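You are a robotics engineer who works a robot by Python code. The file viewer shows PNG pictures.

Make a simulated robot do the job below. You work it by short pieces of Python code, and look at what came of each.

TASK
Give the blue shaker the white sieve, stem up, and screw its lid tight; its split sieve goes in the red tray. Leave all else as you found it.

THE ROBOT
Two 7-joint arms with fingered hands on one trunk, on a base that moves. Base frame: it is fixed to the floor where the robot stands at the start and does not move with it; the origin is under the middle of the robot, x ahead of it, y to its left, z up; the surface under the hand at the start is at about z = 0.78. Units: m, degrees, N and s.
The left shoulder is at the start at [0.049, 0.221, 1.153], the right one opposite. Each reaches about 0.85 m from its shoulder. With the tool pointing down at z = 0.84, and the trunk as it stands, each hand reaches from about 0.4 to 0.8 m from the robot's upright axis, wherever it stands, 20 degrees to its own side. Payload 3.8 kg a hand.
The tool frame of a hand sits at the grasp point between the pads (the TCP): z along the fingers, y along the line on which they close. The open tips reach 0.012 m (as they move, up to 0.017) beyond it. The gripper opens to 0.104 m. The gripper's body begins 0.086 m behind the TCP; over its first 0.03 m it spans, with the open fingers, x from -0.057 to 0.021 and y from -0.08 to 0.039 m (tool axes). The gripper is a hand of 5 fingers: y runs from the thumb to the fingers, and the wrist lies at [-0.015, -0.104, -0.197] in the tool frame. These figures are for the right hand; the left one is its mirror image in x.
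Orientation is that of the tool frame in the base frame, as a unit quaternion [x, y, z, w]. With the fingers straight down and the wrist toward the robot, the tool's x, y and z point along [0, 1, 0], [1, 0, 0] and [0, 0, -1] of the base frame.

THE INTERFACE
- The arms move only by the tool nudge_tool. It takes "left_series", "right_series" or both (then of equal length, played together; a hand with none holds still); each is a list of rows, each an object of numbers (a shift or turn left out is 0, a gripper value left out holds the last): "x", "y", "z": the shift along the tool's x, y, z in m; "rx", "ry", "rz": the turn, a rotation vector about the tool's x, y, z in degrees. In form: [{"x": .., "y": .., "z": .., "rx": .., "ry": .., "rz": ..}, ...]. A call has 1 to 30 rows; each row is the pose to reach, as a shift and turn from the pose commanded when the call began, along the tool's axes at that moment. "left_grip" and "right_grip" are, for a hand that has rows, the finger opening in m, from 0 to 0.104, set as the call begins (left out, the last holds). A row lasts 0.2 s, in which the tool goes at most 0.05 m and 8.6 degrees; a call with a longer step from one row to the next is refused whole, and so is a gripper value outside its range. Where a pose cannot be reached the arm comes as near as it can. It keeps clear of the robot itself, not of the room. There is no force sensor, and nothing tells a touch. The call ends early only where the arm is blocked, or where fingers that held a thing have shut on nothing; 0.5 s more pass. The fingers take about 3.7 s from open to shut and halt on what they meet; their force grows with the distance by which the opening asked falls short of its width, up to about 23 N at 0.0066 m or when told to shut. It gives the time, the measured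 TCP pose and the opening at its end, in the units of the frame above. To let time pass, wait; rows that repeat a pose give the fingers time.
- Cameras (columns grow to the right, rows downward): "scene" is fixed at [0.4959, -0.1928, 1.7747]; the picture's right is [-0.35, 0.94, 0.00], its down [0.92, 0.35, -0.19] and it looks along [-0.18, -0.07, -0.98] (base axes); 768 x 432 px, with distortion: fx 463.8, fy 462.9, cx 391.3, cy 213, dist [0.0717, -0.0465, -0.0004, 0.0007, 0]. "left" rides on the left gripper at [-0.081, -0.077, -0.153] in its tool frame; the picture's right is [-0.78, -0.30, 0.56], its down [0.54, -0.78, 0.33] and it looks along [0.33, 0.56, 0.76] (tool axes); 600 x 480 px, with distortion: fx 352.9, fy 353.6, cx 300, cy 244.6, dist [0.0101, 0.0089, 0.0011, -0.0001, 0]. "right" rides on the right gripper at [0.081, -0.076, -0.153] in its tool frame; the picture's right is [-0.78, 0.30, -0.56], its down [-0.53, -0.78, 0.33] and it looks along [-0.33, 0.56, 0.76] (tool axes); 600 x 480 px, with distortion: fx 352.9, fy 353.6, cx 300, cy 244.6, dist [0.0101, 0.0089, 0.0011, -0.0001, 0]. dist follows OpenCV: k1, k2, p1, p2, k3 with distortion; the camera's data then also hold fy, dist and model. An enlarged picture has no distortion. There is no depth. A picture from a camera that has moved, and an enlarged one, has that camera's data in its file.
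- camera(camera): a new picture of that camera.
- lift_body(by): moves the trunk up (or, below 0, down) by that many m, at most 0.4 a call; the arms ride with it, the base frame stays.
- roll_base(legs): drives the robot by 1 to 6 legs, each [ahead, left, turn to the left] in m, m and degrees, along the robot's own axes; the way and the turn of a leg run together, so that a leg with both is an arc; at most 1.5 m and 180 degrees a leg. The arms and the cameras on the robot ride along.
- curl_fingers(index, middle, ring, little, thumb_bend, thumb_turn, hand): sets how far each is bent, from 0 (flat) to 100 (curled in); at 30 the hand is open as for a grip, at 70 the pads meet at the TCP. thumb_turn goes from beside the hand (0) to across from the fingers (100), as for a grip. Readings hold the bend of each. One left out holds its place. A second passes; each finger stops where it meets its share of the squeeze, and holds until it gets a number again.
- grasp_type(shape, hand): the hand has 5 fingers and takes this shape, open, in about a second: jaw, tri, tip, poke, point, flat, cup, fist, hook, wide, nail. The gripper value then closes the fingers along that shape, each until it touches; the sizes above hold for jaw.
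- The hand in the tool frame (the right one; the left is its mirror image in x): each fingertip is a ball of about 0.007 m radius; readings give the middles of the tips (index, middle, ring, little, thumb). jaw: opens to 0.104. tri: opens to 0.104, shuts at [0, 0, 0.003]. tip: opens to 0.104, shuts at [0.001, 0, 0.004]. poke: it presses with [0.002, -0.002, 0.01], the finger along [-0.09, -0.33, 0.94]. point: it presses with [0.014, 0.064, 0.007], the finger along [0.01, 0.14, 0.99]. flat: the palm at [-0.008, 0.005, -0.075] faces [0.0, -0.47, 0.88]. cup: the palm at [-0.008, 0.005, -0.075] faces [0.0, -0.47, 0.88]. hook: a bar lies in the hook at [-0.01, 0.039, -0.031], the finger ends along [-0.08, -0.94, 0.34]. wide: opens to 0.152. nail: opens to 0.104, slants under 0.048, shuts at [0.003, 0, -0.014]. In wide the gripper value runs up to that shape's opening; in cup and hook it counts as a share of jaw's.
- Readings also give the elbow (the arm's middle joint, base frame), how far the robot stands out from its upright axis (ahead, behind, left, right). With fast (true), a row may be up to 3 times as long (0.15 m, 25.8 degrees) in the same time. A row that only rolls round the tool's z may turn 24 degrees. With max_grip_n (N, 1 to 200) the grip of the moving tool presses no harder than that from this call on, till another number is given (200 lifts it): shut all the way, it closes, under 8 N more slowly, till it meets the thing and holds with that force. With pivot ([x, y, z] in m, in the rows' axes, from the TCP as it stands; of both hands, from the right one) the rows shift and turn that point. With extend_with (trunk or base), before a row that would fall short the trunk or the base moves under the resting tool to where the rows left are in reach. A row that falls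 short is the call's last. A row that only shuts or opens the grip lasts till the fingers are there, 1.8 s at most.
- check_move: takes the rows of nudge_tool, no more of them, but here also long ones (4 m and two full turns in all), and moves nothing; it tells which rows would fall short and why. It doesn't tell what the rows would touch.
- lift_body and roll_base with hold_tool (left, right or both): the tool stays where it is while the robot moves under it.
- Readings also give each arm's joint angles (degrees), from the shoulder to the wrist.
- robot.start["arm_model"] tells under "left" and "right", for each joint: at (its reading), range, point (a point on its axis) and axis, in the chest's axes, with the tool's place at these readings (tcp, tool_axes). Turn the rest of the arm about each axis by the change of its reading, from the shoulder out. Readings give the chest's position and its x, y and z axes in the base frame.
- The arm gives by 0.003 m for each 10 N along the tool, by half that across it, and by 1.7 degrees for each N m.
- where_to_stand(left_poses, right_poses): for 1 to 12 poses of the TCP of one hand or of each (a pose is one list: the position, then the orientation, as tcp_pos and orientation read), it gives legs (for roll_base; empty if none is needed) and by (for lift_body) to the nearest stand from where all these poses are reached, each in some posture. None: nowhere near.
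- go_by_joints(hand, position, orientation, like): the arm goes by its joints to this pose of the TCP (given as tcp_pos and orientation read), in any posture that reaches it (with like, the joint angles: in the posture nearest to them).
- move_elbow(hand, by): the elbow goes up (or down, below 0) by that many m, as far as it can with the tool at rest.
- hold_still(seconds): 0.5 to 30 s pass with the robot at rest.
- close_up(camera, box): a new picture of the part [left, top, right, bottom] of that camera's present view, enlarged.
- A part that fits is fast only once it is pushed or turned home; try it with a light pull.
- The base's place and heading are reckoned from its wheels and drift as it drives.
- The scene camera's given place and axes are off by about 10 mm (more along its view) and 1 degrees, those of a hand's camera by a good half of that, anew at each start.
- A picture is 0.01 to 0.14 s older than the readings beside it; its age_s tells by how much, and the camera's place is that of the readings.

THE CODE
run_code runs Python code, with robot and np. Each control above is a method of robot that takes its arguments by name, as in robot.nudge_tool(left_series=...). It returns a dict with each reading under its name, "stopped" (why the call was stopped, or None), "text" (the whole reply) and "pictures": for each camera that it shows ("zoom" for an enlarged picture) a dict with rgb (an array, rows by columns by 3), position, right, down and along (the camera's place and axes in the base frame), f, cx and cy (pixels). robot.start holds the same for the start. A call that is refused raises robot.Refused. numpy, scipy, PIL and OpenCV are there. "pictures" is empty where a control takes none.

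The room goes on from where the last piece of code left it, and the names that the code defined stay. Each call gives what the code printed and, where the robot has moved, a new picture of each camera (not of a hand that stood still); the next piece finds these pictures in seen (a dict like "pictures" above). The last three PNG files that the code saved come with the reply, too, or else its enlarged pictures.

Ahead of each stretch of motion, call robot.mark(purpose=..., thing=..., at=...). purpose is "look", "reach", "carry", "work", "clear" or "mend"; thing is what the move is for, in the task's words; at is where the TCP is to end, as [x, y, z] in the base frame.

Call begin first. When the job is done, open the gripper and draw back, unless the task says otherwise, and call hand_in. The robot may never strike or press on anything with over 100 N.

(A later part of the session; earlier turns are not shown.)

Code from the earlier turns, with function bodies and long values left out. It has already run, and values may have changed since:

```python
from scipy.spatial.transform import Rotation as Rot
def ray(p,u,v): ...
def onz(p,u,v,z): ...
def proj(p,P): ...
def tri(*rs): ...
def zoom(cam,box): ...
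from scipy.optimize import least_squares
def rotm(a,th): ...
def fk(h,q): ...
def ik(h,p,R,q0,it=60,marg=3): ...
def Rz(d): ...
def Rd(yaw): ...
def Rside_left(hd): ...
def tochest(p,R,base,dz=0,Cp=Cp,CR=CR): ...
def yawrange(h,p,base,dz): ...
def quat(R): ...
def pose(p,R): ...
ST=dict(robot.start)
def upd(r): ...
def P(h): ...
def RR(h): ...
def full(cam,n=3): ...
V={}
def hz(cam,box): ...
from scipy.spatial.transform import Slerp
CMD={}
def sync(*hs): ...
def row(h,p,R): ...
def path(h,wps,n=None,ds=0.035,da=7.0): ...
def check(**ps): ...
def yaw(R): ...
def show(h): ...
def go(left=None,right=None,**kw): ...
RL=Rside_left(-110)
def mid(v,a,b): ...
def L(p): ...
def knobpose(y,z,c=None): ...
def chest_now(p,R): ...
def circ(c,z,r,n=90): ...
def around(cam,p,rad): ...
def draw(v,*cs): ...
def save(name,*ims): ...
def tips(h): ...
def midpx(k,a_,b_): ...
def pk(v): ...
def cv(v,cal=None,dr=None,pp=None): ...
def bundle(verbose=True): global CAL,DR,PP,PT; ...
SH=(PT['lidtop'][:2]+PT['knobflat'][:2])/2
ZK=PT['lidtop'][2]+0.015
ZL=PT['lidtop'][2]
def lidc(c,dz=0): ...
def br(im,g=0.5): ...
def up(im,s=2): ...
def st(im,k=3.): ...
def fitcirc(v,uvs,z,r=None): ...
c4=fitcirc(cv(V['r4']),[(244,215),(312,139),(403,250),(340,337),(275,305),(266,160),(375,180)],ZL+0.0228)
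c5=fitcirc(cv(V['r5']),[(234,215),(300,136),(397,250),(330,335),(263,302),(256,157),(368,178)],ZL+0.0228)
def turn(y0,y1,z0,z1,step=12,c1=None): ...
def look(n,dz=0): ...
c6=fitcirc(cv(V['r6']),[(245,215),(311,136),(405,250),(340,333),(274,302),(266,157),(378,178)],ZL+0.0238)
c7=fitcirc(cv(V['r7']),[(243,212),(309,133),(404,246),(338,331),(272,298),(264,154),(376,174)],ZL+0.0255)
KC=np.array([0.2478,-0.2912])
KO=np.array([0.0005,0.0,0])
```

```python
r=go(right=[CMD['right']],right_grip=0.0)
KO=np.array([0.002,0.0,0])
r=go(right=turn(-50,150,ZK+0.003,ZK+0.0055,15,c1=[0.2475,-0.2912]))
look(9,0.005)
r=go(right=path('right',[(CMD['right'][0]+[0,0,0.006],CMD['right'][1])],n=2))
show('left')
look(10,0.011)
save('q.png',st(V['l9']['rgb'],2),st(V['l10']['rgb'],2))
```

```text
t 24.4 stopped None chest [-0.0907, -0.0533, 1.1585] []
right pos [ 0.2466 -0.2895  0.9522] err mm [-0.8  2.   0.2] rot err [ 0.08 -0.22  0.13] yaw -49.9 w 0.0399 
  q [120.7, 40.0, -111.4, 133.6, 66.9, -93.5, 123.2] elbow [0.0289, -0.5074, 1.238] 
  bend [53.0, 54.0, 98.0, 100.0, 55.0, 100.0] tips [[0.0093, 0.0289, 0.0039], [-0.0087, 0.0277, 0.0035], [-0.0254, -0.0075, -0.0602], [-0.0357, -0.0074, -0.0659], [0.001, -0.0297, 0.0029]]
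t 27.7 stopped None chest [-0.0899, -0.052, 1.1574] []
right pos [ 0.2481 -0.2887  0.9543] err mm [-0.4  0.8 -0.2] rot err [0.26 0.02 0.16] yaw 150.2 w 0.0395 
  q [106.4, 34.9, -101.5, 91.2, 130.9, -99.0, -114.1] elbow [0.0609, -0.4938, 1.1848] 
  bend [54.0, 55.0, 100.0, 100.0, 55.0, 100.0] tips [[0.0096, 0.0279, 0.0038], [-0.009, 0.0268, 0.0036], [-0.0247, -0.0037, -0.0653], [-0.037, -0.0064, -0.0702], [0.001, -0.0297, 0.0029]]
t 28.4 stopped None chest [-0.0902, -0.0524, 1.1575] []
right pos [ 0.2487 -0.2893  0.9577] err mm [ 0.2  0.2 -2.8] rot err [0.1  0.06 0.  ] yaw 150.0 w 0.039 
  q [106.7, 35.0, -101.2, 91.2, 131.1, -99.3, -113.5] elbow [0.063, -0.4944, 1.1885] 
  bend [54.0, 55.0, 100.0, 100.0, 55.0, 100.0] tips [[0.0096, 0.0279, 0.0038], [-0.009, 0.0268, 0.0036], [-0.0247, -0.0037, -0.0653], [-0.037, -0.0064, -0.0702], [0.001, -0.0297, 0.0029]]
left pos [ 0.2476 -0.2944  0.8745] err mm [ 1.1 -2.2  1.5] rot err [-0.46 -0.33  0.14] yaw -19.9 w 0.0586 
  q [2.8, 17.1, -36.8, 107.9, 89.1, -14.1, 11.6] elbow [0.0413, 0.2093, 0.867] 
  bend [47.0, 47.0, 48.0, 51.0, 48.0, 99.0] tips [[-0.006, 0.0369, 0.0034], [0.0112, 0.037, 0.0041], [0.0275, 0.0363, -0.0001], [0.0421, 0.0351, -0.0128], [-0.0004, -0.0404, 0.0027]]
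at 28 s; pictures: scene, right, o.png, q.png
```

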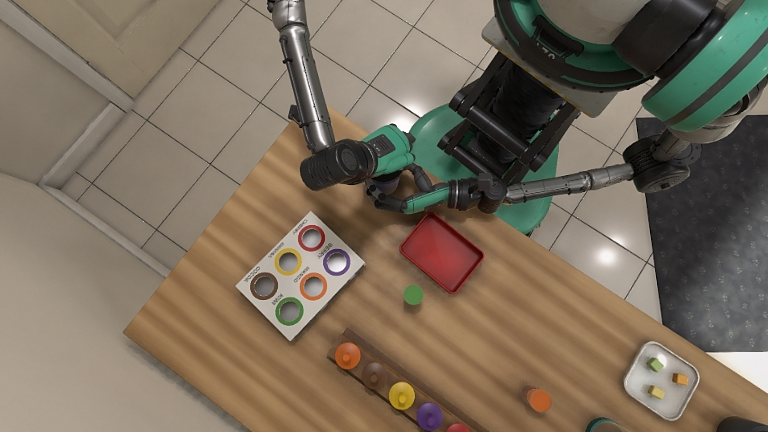

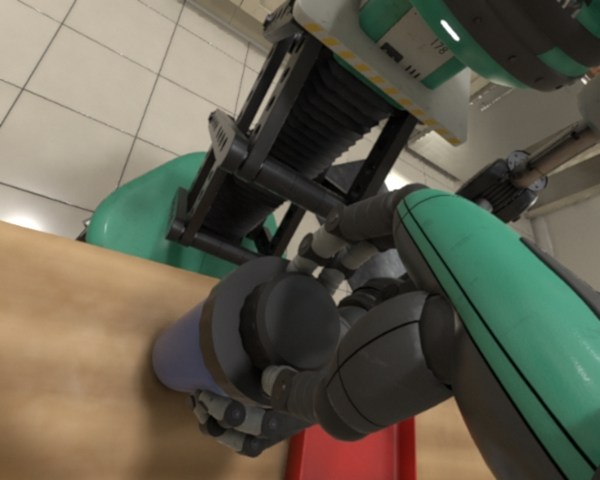

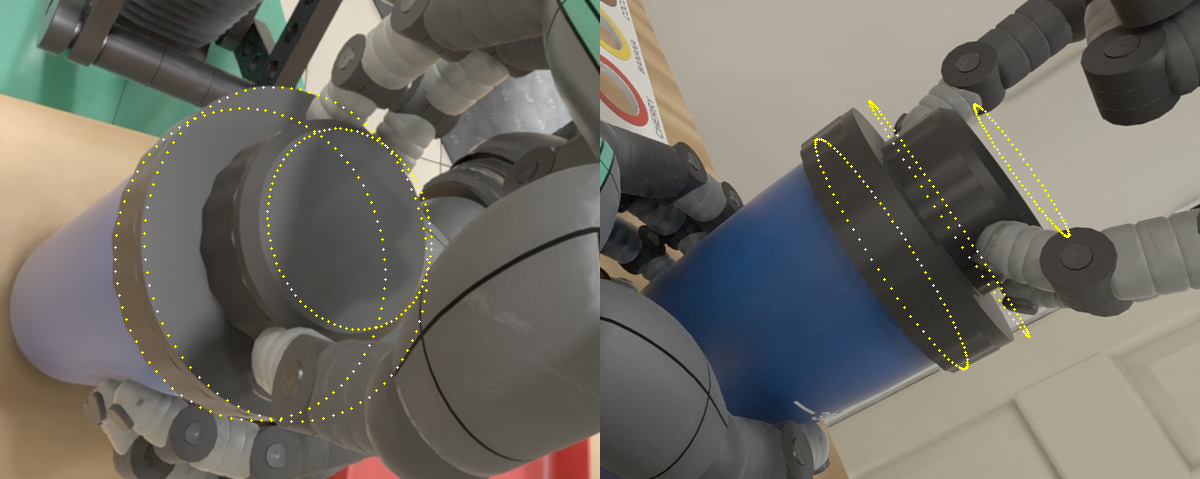

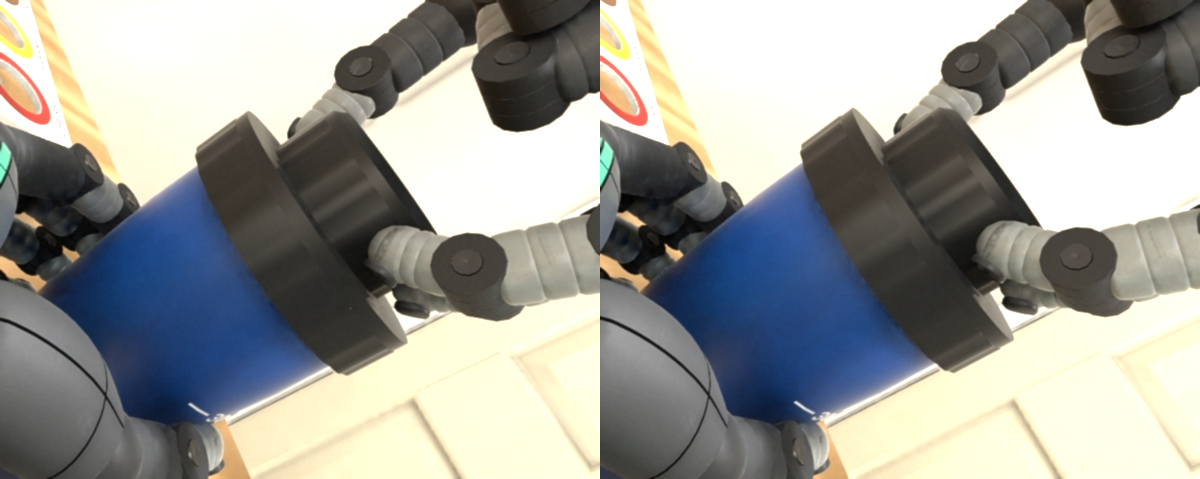

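```python
r=go(right=path('right',[(CMD['right'][0]-[0,0,0.006],CMD['right'][1])],n=1))
r=go(right=[CMD['right']],right_grip=0.070)
KO=np.array([0.0005,0.0,0])
r=go(right=turn(150,-70,ZK+0.0055,ZK+0.0052,20,c1=[0.2476,-0.2912]))
look(11,0.0052)
r=go(right=[CMD['right']],right_grip=0.0)
KO=np.array([0.002,0.0,0])
assert 0.036<ST['right_width']<0.046
r=go(right=turn(-70,150,ZK+0.0052,ZK+0.0105,15,c1=[0.2475,-0.2912]))
show('left')
look(12,0.0105)
save('q.png',st(V['l11']['rgb'],2),st(V['l12']['rgb'],2))
```

```text
t 29.0 stopped None chest [-0.0901, -0.0524, 1.1574] []
right pos [ 0.249  -0.2889  0.9547] err mm [0.5 0.6 0.2] rot err [0.3  0.17 0.  ] yaw 150.0 w 0.039 
  q [106.2, 35.0, -101.2, 91.1, 130.7, -99.1, -113.8] elbow [0.0647, -0.4949, 1.1854] 
  bend [54.0, 55.0, 100.0, 100.0, 55.0, 100.0] tips [[0.0096, 0.0279, 0.0038], [-0.009, 0.0268, 0.0036], [-0.0247, -0.0037, -0.0653], [-0.037, -0.0064, -0.0702], [0.001, -0.0297, 0.0029]]
t 30.7 stopped None chest [-0.0903, -0.0523, 1.1574] []
right pos [ 0.2489 -0.289   0.9552] err mm [0.4 0.5 0.7] rot err [ 0.16 -0.04  0.  ] yaw 150.0 w 0.0717 
  q [106.3, 35.0, -101.2, 91.2, 130.6, -99.1, -113.8] elbow [0.0647, -0.4949, 1.1854] 
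  bend [43.0, 43.0, 96.0, 97.0, 42.0, 99.0] tips [[0.0089, 0.0417, 0.0042], [-0.0079, 0.0424, 0.0042], [-0.0246, -0.0064, -0.0572], [-0.0358, -0.008, -0.0629], [-0.0002, -0.0435, 0.0029]]
t 33.5 stopped None chest [-0.09, -0.0521, 1.1574] []
right pos [ 0.2472 -0.2918  0.955 ] err mm [ 0.1 -0.4  0.8] rot err [ 0.31 -0.41  0.04] yaw -70.0 w 0.0717 
  q [119.2, 33.2, -109.3, 126.8, 76.6, -102.2, 140.4] elbow [0.0576, -0.4828, 1.2398] 
  bend [43.0, 43.0, 95.0, 96.0, 42.0, 99.0] tips [[0.0089, 0.0417, 0.0042], [-0.0079, 0.0424, 0.0042], [-0.025, -0.0072, -0.0557], [-0.0372, -0.0082, -0.0629], [-0.0002, -0.0435, 0.0029]]
t 35.4 stopped None chest [-0.0902, -0.0523, 1.1574] []
right pos [ 0.2468 -0.2916  0.9553] err mm [-0.3 -0.2  1.1] rot err [0.11 0.02 0.04] yaw -70.0 w 0.0401 
  q [119.2, 32.9, -109.2, 126.4, 76.9, -102.5, 140.0] elbow [0.0603, -0.4835, 1.2391] 
  bend [54.0, 54.0, 98.0, 99.0, 55.0, 100.0] tips [[0.0088, 0.0287, 0.0038], [-0.0088, 0.0279, 0.0041], [-0.0257, -0.0063, -0.06], [-0.0356, -0.007, -0.066], [-0.0015, -0.0307, 0.0031]]
t 38.9 stopped None chest [-0.0906, -0.0507, 1.1567] []
right pos [ 0.2494 -0.2887  0.9607] err mm [0.9 0.8 1.2] rot err [0.   0.   0.26] yaw 150.3 w 0.0393 
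  q [107.5, 34.7, -101.9, 91.2, 131.6, -99.3, -113.8] elbow [0.0669, -0.4935, 1.1912] 
  bend [54.0, 55.0, 100.0, 100.0, 55.0, 100.0] tips [[0.0093, 0.0263, 0.0041], [-0.0086, 0.0272, 0.0039], [-0.0244, -0.0042, -0.0664], [-0.0372, -0.0056, -0.0701], [0.0001, -0.0313, 0.003]]
left pos [ 0.2473 -0.2924  0.8725] err mm [ 0.8 -0.2 -0.5] rot err [-0.15 -0.21 -0.04] yaw -20.0 w 0.0586 
  q [2.6, 16.9, -36.6, 107.8, 88.4, -14.5, 12.1] elbow [0.0417, 0.2082, 0.8688] 
  bend [47.0, 47.0, 48.0, 50.0, 48.0, 99.0] tips [[-0.006, 0.0369, 0.0034], [0.0112, 0.037, 0.0041], [0.0274, 0.0359, -0.0001], [0.0428, 0.0346, -0.012], [-0.0016, -0.0402, 0.0024]]
at 39 s; pictures: scene, o.png, q.png
```

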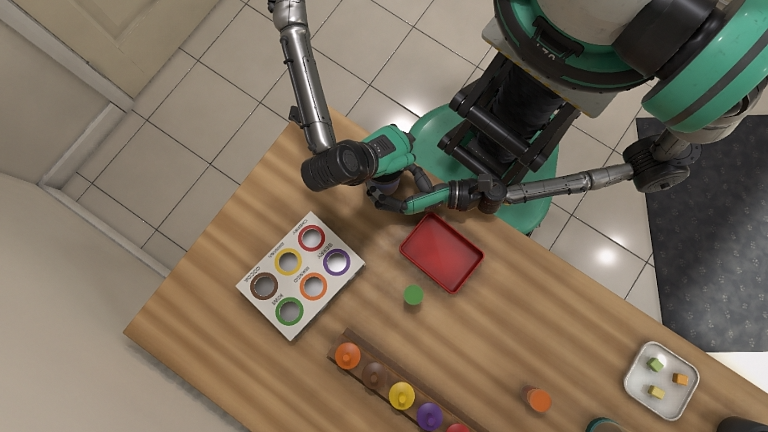

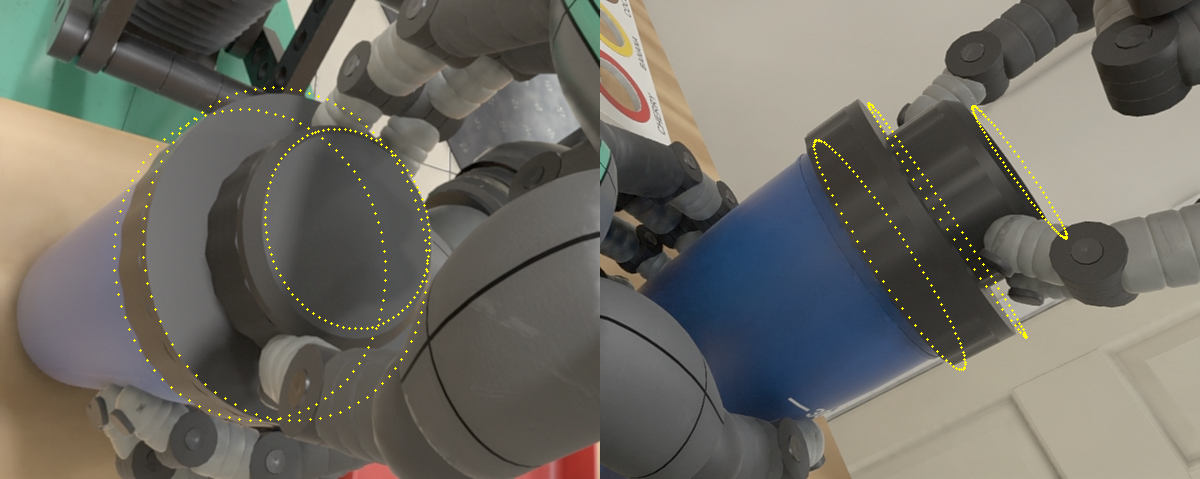

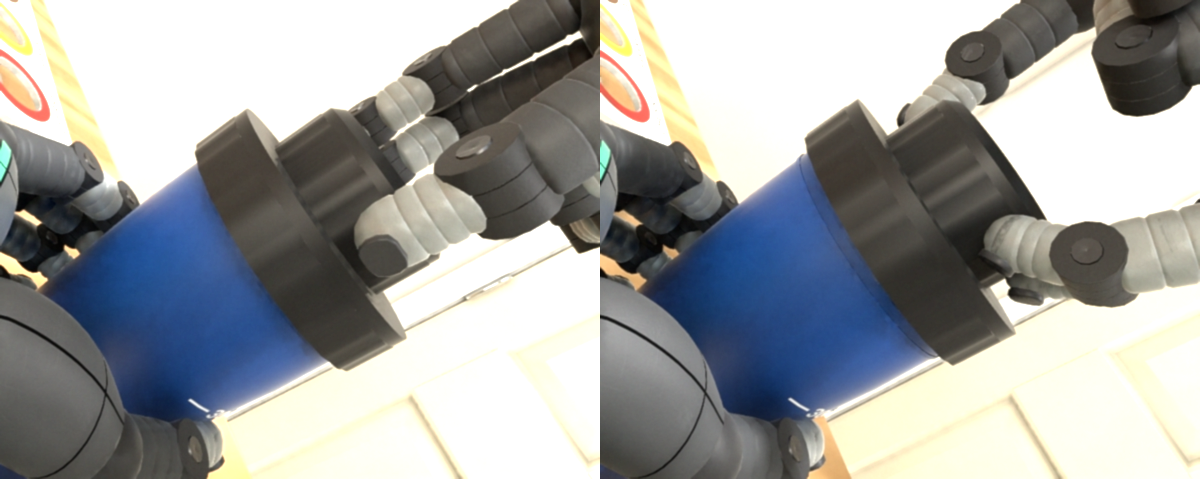

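```python
LIDPOSE=CMD['right'];LIDMEAS=(P('right'),RR('right'))
robot.mark(purpose='carry',thing='lid of the blue shaker',at=[0.27,-0.47,1.03])
r=go(right=path('right',[(CMD['right'][0]+[0,0,0.007],CMD['right'][1])],n=2))
free=(P('right')-CMD['right'][0])[2]>-0.0015 and P('left')[2]<0.8738
print(free,P('left'))
if free:
    pr=path('right',[(CMD['right'][0]+[0,0,0.045],Rd(148)),([0.27,-0.47,1.03],Rd(100))],ds=0.025)
    c=check(right=pr)
    if 'every row is in reach' in c['text']: r=go(right=pr)
V['s13']=around('scene',[*SH,0.92],0.06);V['r13']=around('right',[*SH,0.92],0.06);V['l13']=around('left',[*SH,0.92],0.06)
save('o.png',V['s13']['rgb']);save('p.png',V['r13']['rgb'],V['l13']['rgb'])
```

```text
t 39.7 stopped None chest [-0.0911, -0.0512, 1.1568] []
right pos [ 0.2496 -0.2912  0.9661] err mm [ 1.1 -1.7 -0.4] rot err [-0.16  0.04  0.  ] yaw 150.0 w 0.0405 
  q [108.0, 34.6, -101.3, 90.7, 132.0, -100.1, -113.3] elbow [0.0634, -0.494, 1.1903] 
  bend [54.0, 55.0, 100.0, 100.0, 55.0, 100.0] tips [[0.0093, 0.0263, 0.0041], [-0.0086, 0.0272, 0.0039], [-0.0244, -0.0042, -0.0664], [-0.0372, -0.0056, -0.0701], [0.0001, -0.0313, 0.003]]
True [ 0.2466 -0.2933  0.8726]
every row is in reach
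right fingertips at the last pose, as now bent (base frame): [[0.256, -0.445, 1.027], [0.273, -0.442, 1.027], [0.295, -0.471, 1.097], [0.307, -0.469, 1.101], [0.275, -0.501, 1.028]]
t 42.5 stopped None chest [-0.0909, -0.0528, 1.1575] []
right pos [ 0.2691 -0.4692  1.0299] err mm [-0.9  0.8 -0.1] rot err [-0.1  -0.12  0.1 ] yaw 100.1 w 0.0392 
  q [114.1, 54.3, -102.0, 75.5, 135.6, -98.4, -95.1] elbow [-0.023, -0.5436, 1.2039] 
  bend [54.0, 55.0, 100.0, 100.0, 55.0, 100.0] tips [[0.0093, 0.0263, 0.0041], [-0.0087, 0.027, 0.0047], [-0.0244, -0.0042, -0.0664], [-0.0372, -0.0056, -0.0701], [-0.0004, -0.032, 0.0037]]
at 43 s; pictures: scene, right, o.png, p.png
```

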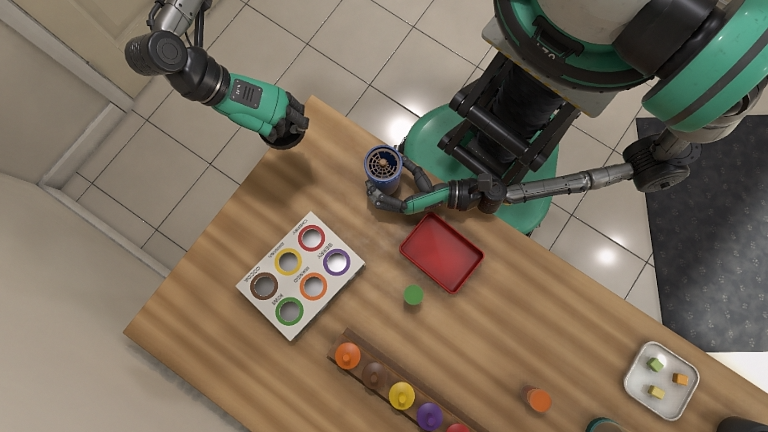

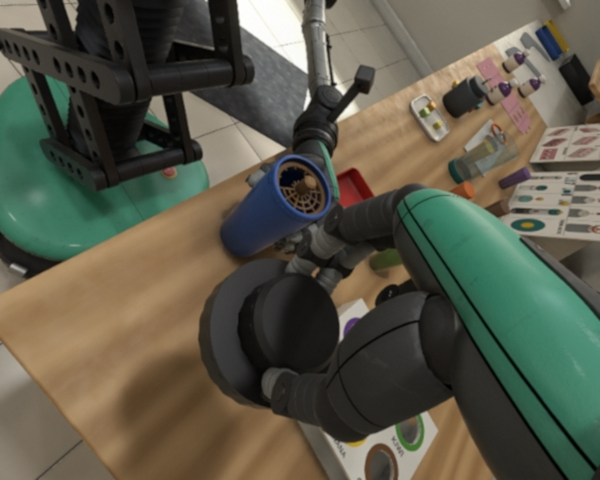

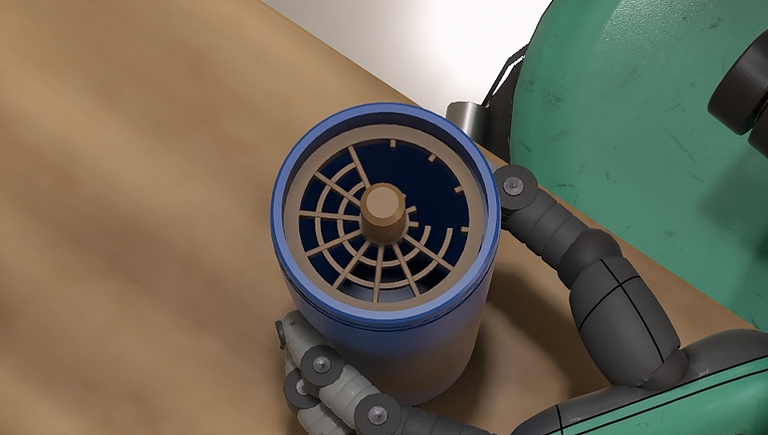

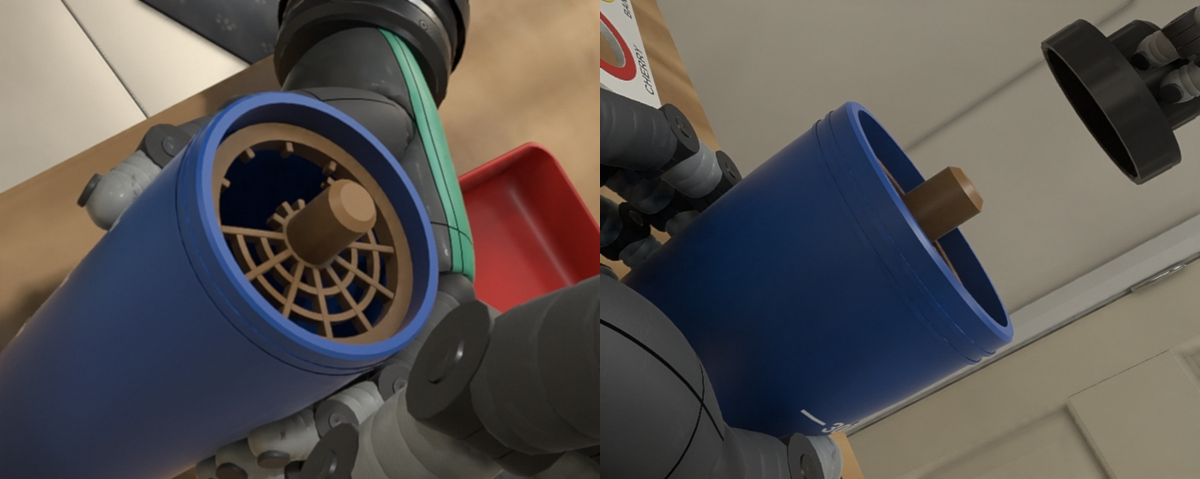

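```python
s,rv,lv=cv(V['s13']),cv(V['r13']),cv(V['l13'])
top=tri(ray(s,382,203),ray(rv,357,203),ray(lv,371,185));print('stem top',top)
rim=tri(ray(s,385,211),ray(lv,*midpx('l13',(254,101),(412,337))));print('rim',rim)
zr=rim[0][2]
print('rim inner s',fitcirc(s,[(283,211),(385,112),(487,211),(385,310)],zr))
print('rim inner r',fitcirc(rv,[(212,190),(280,102),(430,250),(355,345),(365,135),(250,290)],zr))
print('rim outer s',fitcirc(s,[(270,211),(385,102),(501,211)],zr))
for z in (0.916,0.919,0.922,0.925):
    print(z,'ring inner',fitcirc(s,[(299,220),(385,138),(470,220),(385,303)],z),fitcirc(rv,[(275,140),(394,255),(380,315),(230,168),(335,163)],z))
    print('   outer',fitcirc(s,[(286,215),(385,124),(484,215),(315,153),(455,153)],z),fitcirc(rv,[(275,122),(412,250),(396,320),(225,148),(345,150)],z))
print('stem r',fitcirc(s,[(360,204),(382,183),(405,204),(382,226)],top[0][2]-0.002))
w=cv(V['Z2'])
print('white outer',fitcirc(w,[(165,265),(305,140),(392,220),(250,350),(200,185),(355,300),(360,158),(190,330)],0.786))
print('white base',onz(w,276,243,0.786),[onz(w,253,213,z) for z in(0.805,0.81,0.815)])
save('a.png',zoom('right',[490,120,600,245])['rgb'],zoom('right',[440,10,600,140])['rgb'])
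```

```text
stem top (array([ 0.2493, -0.2915,  0.9421]), [np.float64(0.0003081571025889252), np.float64(0.000785785910395308), np.float64(0.0006215280254124315)])
rim (array([ 0.2483, -0.2915,  0.9297]), [np.float64(0.00037140448824540194), np.float64(0.0003714044882454435)])
rim inner s (array([ 0.2477, -0.2917,  0.0323]), np.float64(0.0001845886674719452))
rim inner r (array([ 0.2473, -0.2904,  0.0329]), np.float64(0.000847389431225011))
rim outer s (array([ 0.2482, -0.2913,  0.0363]), np.float64(4.649058915617843e-16))
0.916 ring inner (array([ 0.2469, -0.2924,  0.0274]), np.float64(6.59976200861924e-05)) (array([ 0.2488, -0.2836,  0.0268]), np.float64(0.0005061843018049142))
   outer (array([ 0.2465, -0.2924,  0.0316]), np.float64(0.0001909761789919695)) (array([ 0.2492, -0.2811,  0.031 ]), np.float64(0.0005521339153455873))
0.919 ring inner (array([ 0.2477, -0.292 ,  0.0273]), np.float64(6.576593919865523e-05)) (array([ 0.2483, -0.2866,  0.0265]), np.float64(0.0005004812537749807))
   outer (array([ 0.2474, -0.292 ,  0.0315]), np.float64(0.00019030576796852383)) (array([ 0.2487, -0.2842,  0.0307]), np.float64(0.0005459131650454585))
0.922 ring inner (array([ 0.2486, -0.2917,  0.0272]), np.float64(6.553425833032839e-05)) (array([ 0.2477, -0.2897,  0.0262]), np.float64(0.0004947782057194462))
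   outer (array([ 0.2482, -0.2917,  0.0314]), np.float64(0.0001896353570135373)) (array([ 0.2481, -0.2873,  0.0303]), np.float64(0.0005396924148932981))
0.925 ring inner (array([ 0.2494, -0.2913,  0.0271]), np.float64(6.53025774574427e-05)) (array([ 0.2472, -0.2927,  0.0259]), np.float64(0.000489075157694762))
   outer (array([ 0.2491, -0.2913,  0.0313]), np.float64(0.00018896494601237934)) (array([ 0.2476, -0.2903,  0.03  ]), np.float64(0.0005334716646794163))
stem r (array([ 0.2492, -0.2917,  0.007 ]), np.float64(1.3598332654858603e-05))
white outer (array([ 0.8   , -0.0619,  0.0317]), np.float64(0.000649767212586562))
white base [ 0.7997 -0.0625  0.786 ] [array([ 0.7989, -0.0624,  0.805 ]), array([ 0.7954, -0.0626,  0.81  ]), array([ 0.7918, -0.0629,  0.815 ])]
at 43 s; pictures: a.png
```

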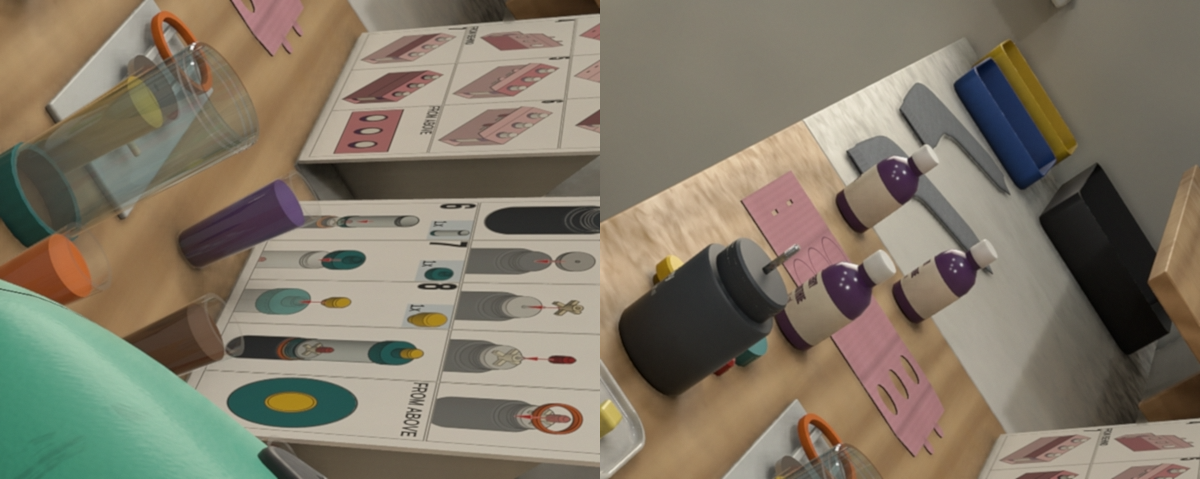

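```python
def sl(Ra,Rb,t): return Slerp([0,1],Rot.from_matrix([Ra,Rb]))(t).as_matrix()
YL=-70
p0=CMD['left'][0]
pl=path('left',[(p0+[0,0,0.04]-0.012*RL[:,2],RL),(p0+[0,0,0.105]-0.025*RL[:,2],sl(RL,Rd(YL),0.2)),([*SH,0.985],Rd(YL))],ds=0.03)
c=check(left=pl+[(np.r_[SH,0.937],Rd(YL))]);print(len(pl))
if 'every row is in reach' in c['text']:
    robot.mark(purpose='clear',thing='blue shaker',at=L(p0))
    r=go(left=[CMD['left']],left_grip=0.098)
    robot.mark(purpose='reach',thing='split sieve',at=[*L(SH),0.937])
    r=go(left=pl)
    r=upd(robot.grasp_type(shape='tri',hand='left'));show('left')
V['s14']=around('scene',[*SH,0.92],0.06);V['r14']=around('right',[*SH,0.92],0.06);V['l14']=around('left',[*SH,0.925],0.05)
def mouth(c): return circ(c,0.9297,0.0325),circ(c,0.9422,0.0055,16)
save('o.png',draw(V['s14'],*mouth(SH)));save('p.png',draw(V['r14'],*mouth(SH)),draw(V['l14'],*mouth(SH)))
```

```text
every row is in reach
left fingertips at the last pose, as now bent (base frame): [[0.254, -0.329, 0.932], [0.27, -0.323, 0.932], [0.286, -0.316, 0.936], [0.3, -0.31, 0.948], [0.234, -0.254, 0.933]]
18
t 44.2 stopped None chest [-0.0908, -0.0532, 1.1575] []
left pos [ 0.2468 -0.2932  0.8723] err mm [ 0.3 -1.  -0.7] rot err [-0.09 -0.16 -0.1 ] yaw -20.1 w 0.0959 
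  q [2.6, 16.8, -36.6, 107.6, 88.7, -14.6, 11.9] elbow [0.0435, 0.2065, 0.8636] 
  bend [32.0, 32.0, 32.0, 36.0, 34.0, 98.0] tips [[-0.0061, 0.0562, 0.0037], [0.0107, 0.0559, 0.0037], [0.028, 0.0555, 0.0], [0.0419, 0.053, -0.0162], [-0.0007, -0.0557, 0.0021]]
t 48.3 stopped None chest [-0.0916, -0.0526, 1.1581] []
left pos [ 0.2466 -0.2919  0.9835] err mm [-0.2 -0.6 -1.5] rot err [ 0.04 -0.23 -0.3 ] yaw -70.3 w 0.0956 
  q [65.2, 11.8, -57.1, 113.7, 46.4, -91.3, 28.4] elbow [0.2715, 0.0915, 1.012] 
  bend [32.0, 32.0, 32.0, 34.0, 35.0, 98.0] tips [[-0.0061, 0.0562, 0.0037], [0.0107, 0.0559, 0.0037], [0.028, 0.0555, 0.0], [0.041, 0.0521, -0.0174], [-0.0007, -0.0557, 0.0021]]
left pos [ 0.2469 -0.2917  0.9839] err mm [ 0.1 -0.4 -1.1] rot err [ 0.02 -0.11 -0.08] yaw -70.1 w 0.095 
  q [65.2, 11.7, -57.1, 113.7, 46.3, -91.5, 28.6] elbow [0.2715, 0.0915, 1.012] 
  bend [31.0, 30.0, 93.0, 93.0, 35.0, 98.0] tips [[-0.0088, 0.0585, 0.0028], [0.0088, 0.0591, 0.0047], [0.0254, -0.0075, -0.0524], [0.0369, -0.0085, -0.057], [-0.0003, -0.0592, 0.0013]]
at 49 s; pictures: scene, left, o.png, p.png
```

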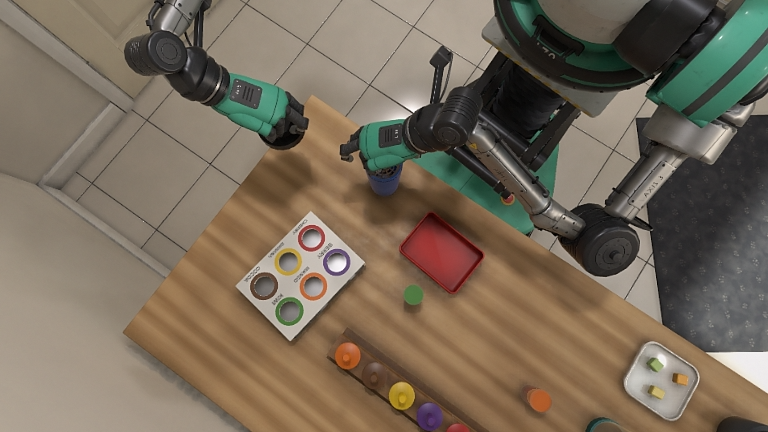

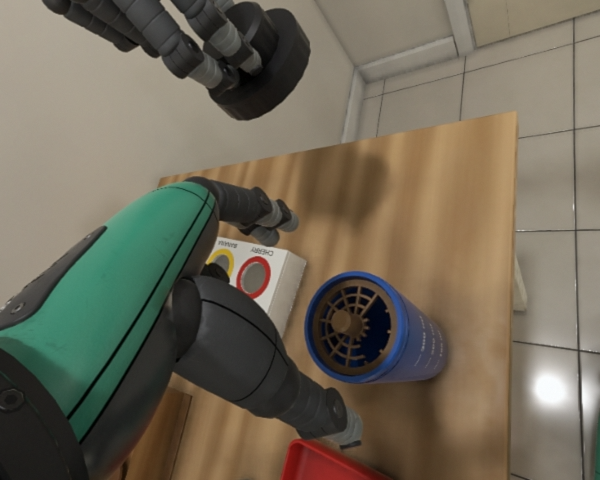

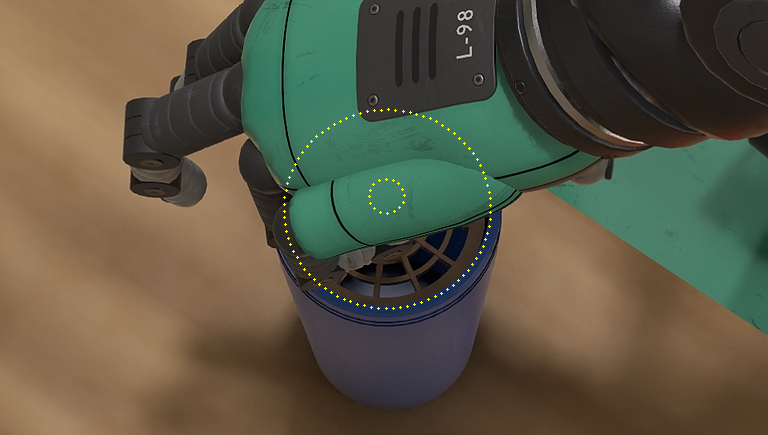

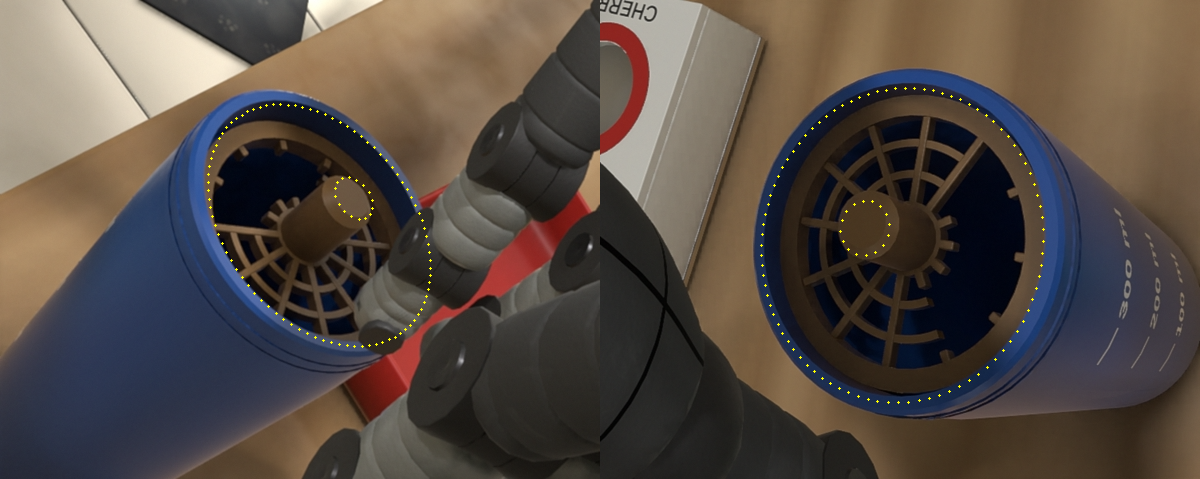

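```python
SO=np.array([0,0.001,0])
def stempose(c,z,y): return (np.r_[c,z]-Rd(y)@SO,Rd(y))
print(tri(ray(cv(V['l14']),265,228),ray(cv(V['r14']),351,200)))
r=go(left=path('left',[stempose(SH,0.9385,YL)],n=8),left_grip=0.036)
V['l15']=around('left',[*SH,0.925],0.05);V['r15']=around('right',[*SH,0.92],0.06)
print(tips('left'))
assert np.abs(P('left')-CMD['left'][0]).max()<0.003
r=go(left=[CMD['left']],left_grip=0.0,max_grip_n=8)
V['l16']=around('left',[*SH,0.925],0.05);V['r16']=around('right',[*SH,0.92],0.06)
save('o.png',draw(V['r15'],*mouth(SH)),draw(V['l15'],*mouth(SH)))
save('p.png',draw(V['r16'],*mouth(SH)),draw(V['l16'],*mouth(SH)))
print(ST['right_width'])
```

```text
(array([ 0.2469, -0.2914,  0.9414]), [np.float64(0.00018255401596750594), np.float64(0.00018255401596749157)])
t 51.5 stopped None chest [-0.0917, -0.0523, 1.158] []
left pos [ 0.248  -0.2915  0.937 ] err mm [ 1.5 -1.1 -1.5] rot err [ 0.02 -0.11 -0.08] yaw -70.1 w 0.0361 
  q [60.6, 14.3, -60.4, 113.8, 42.2, -86.2, 27.6] elbow [0.2629, 0.105, 0.9925] 
  bend [56.0, 57.0, 95.0, 96.0, 56.0, 100.0] tips [[-0.0085, 0.0255, 0.0042], [0.0089, 0.0245, 0.0029], [0.0251, -0.0073, -0.0552], [0.0376, -0.0084, -0.0614], [0.0, -0.0254, 0.002]]
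[[ 0.2487 -0.3184  0.9328]
 [ 0.2647 -0.3115  0.9341]
 [ 0.269  -0.2761  0.9922]
 [ 0.2804 -0.2708  0.9985]
 [ 0.2393 -0.2676  0.935 ]]
t 53.6 stopped None chest [-0.0915, -0.0525, 1.158] []
left pos [ 0.2481 -0.2916  0.9365] err mm [ 1.6 -1.2 -2. ] rot err [ 0.13 -0.09 -0.08] yaw -70.1 w 0.0051 
  q [60.6, 14.3, -60.4, 113.7, 42.2, -86.2, 27.6] elbow [0.2629, 0.105, 0.9925] 
  bend [68.0, 70.0, 98.0, 99.0, 66.0, 100.0] tips [[-0.0089, 0.0069, 0.0048], [0.0094, 0.007, 0.0035], [0.0251, -0.0075, -0.0592], [0.0364, -0.0078, -0.0661], [-0.0004, -0.0141, 0.0035]]
0.0398
at 54 s; pictures: scene, left, o.png, p.png
```

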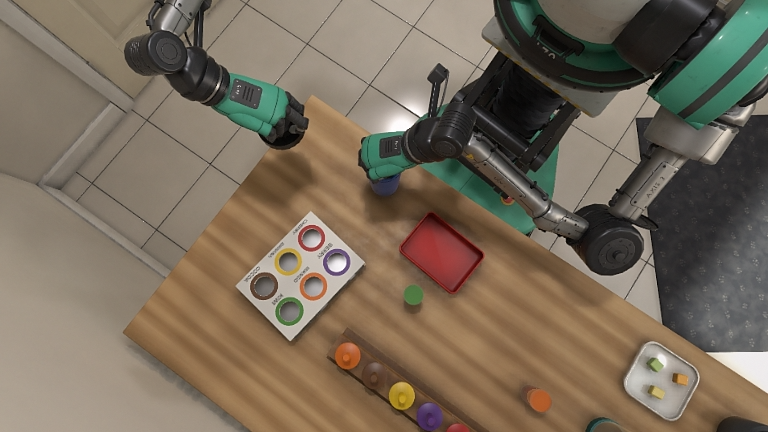

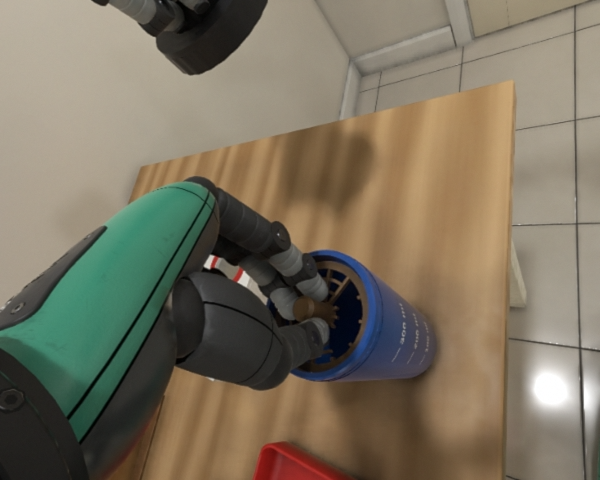

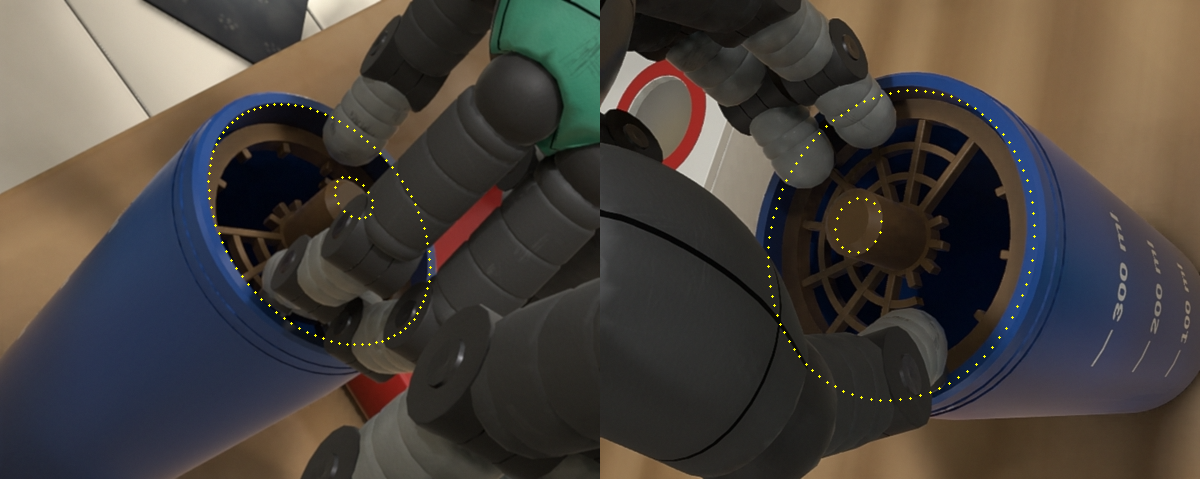

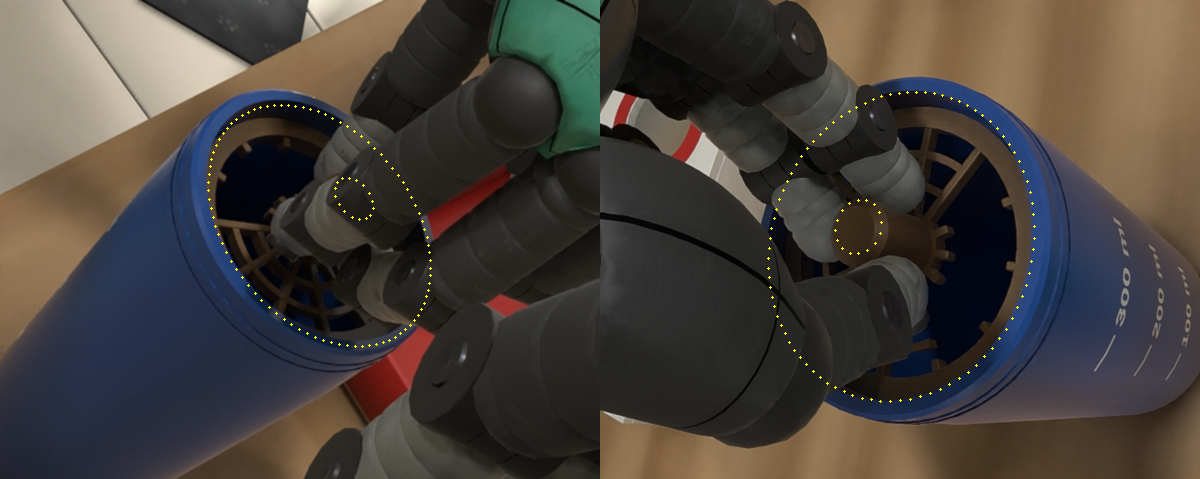

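```python
s3=cv(V['s3']);TR=np.mean([onz(s3,*uv,0.808) for uv in[(250,127),(436,281),(324,412),(141,258)]],0);print(TR)
robot.mark(purpose='carry',thing='split sieve',at=[*L(TR[:2]),0.805])
r=go(left=path('left',[(CMD['left'][0]+[0,0,0.04],CMD['left'][1])],n=5))
V['l17']=around('left',P('left')-[0,0,0.015],0.05);V['r17']=around('right',[*SH,0.94],0.06)
save('p.png',br(draw(V['r17'],*mouth(SH)),.7),br(V['l17']['rgb'],.7))
```

```text
[ 0.3512 -0.1251  0.808 ]
t 55.1 stopped None chest [-0.0915, -0.0525, 1.158] []
left pos [ 0.2466 -0.2916  0.9772] err mm [ 0.1 -1.2 -1.3] rot err [ 0.13 -0.09 -0.08] yaw -70.1 w 0.005 
  q [64.4, 11.9, -57.3, 113.8, 45.6, -91.0, 28.4] elbow [0.2711, 0.094, 1.0074] 
  bend [68.0, 70.0, 100.0, 100.0, 66.0, 100.0] tips [[-0.01, 0.0082, 0.0044], [0.0095, 0.0062, 0.0038], [0.0254, -0.0052, -0.0643], [0.0367, -0.0048, -0.0701], [-0.0004, -0.0141, 0.0035]]
at 55 s; pictures: scene, left, p.png
```

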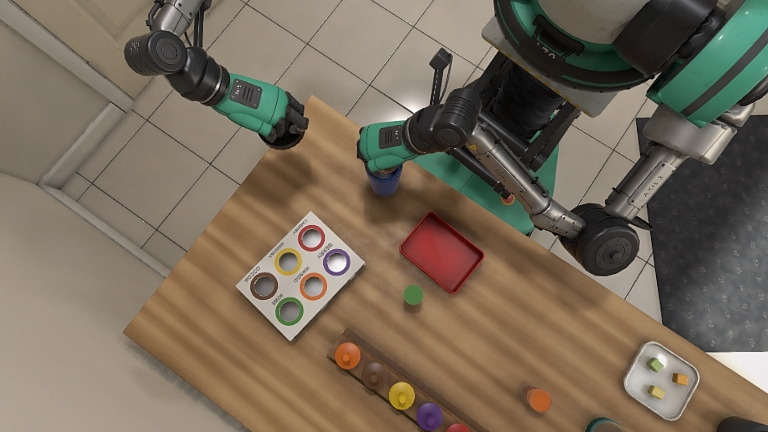

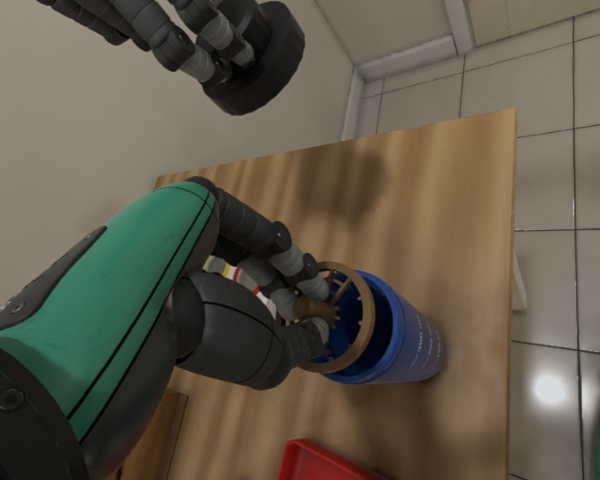

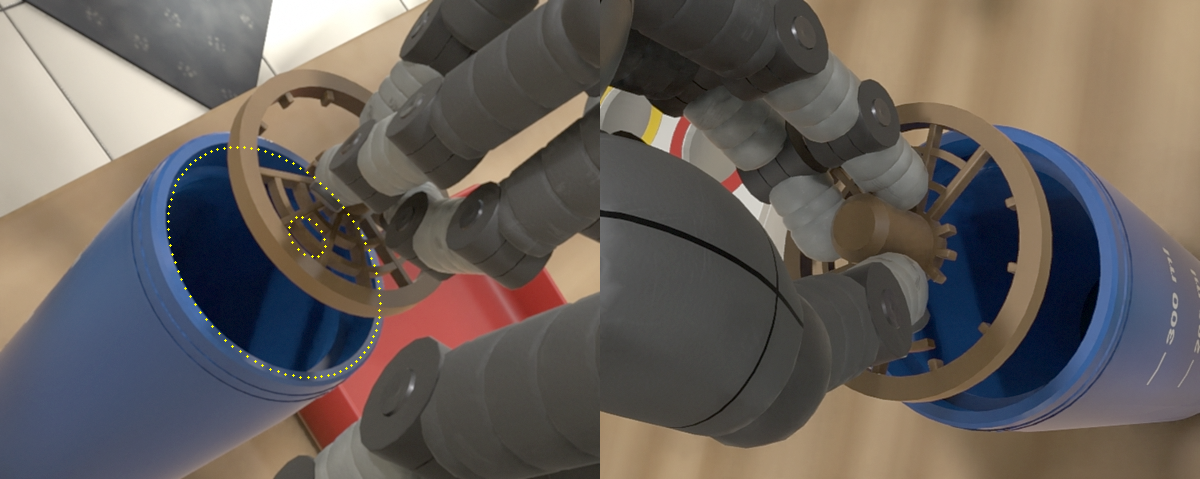

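```python
TD=np.array([0.352,-0.110])
pl=path('left',[([0.31,-0.18,0.965],Rd(-50)),([*TD,0.87],Rd(-28)),([*TD,0.812],Rd(-28))],ds=0.025)
c=check(left=pl)
if 'every row is in reach' in c['text']: r=go(left=pl)
V['l18']=around('left',P('left')-[0,0,0.015],0.08);V['s18']=around('scene',[*SH,0.92],0.05);V['r18']=around('right',[*SH,0.92],0.05)
save('p.png',br(V['r18']['rgb'],.6),br(V['l18']['rgb'],.8));save('o.png',br(V['s18']['rgb'],.6))
```

```text
every row is in reach
left fingertips at the last pose, as now bent (base frame): [[0.355, -0.123, 0.807], [0.362, -0.105, 0.807], [0.36, -0.086, 0.876], [0.366, -0.076, 0.881], [0.34, -0.104, 0.808]]
t 58.5 stopped None chest [-0.0902, -0.0524, 1.1586] []
left pos [ 0.3534 -0.1125  0.8122] err mm [ 1.4 -2.5  0.2] rot err [ 0.02 -0.26 -0.31] yaw -28.3 w 0.0058 
  q [36.6, 42.5, -53.0, 124.1, 19.6, -79.5, 53.2] elbow [0.2012, 0.27, 0.96] 
  bend [68.0, 70.0, 100.0, 100.0, 65.0, 100.0] tips [[-0.0094, 0.0089, 0.0045], [0.0077, 0.007, 0.0039], [0.0254, -0.0052, -0.0643], [0.0367, -0.0048, -0.0701], [0.0007, -0.0133, 0.0032]]
at 58 s; pictures: scene, left, p.png, o.png
```

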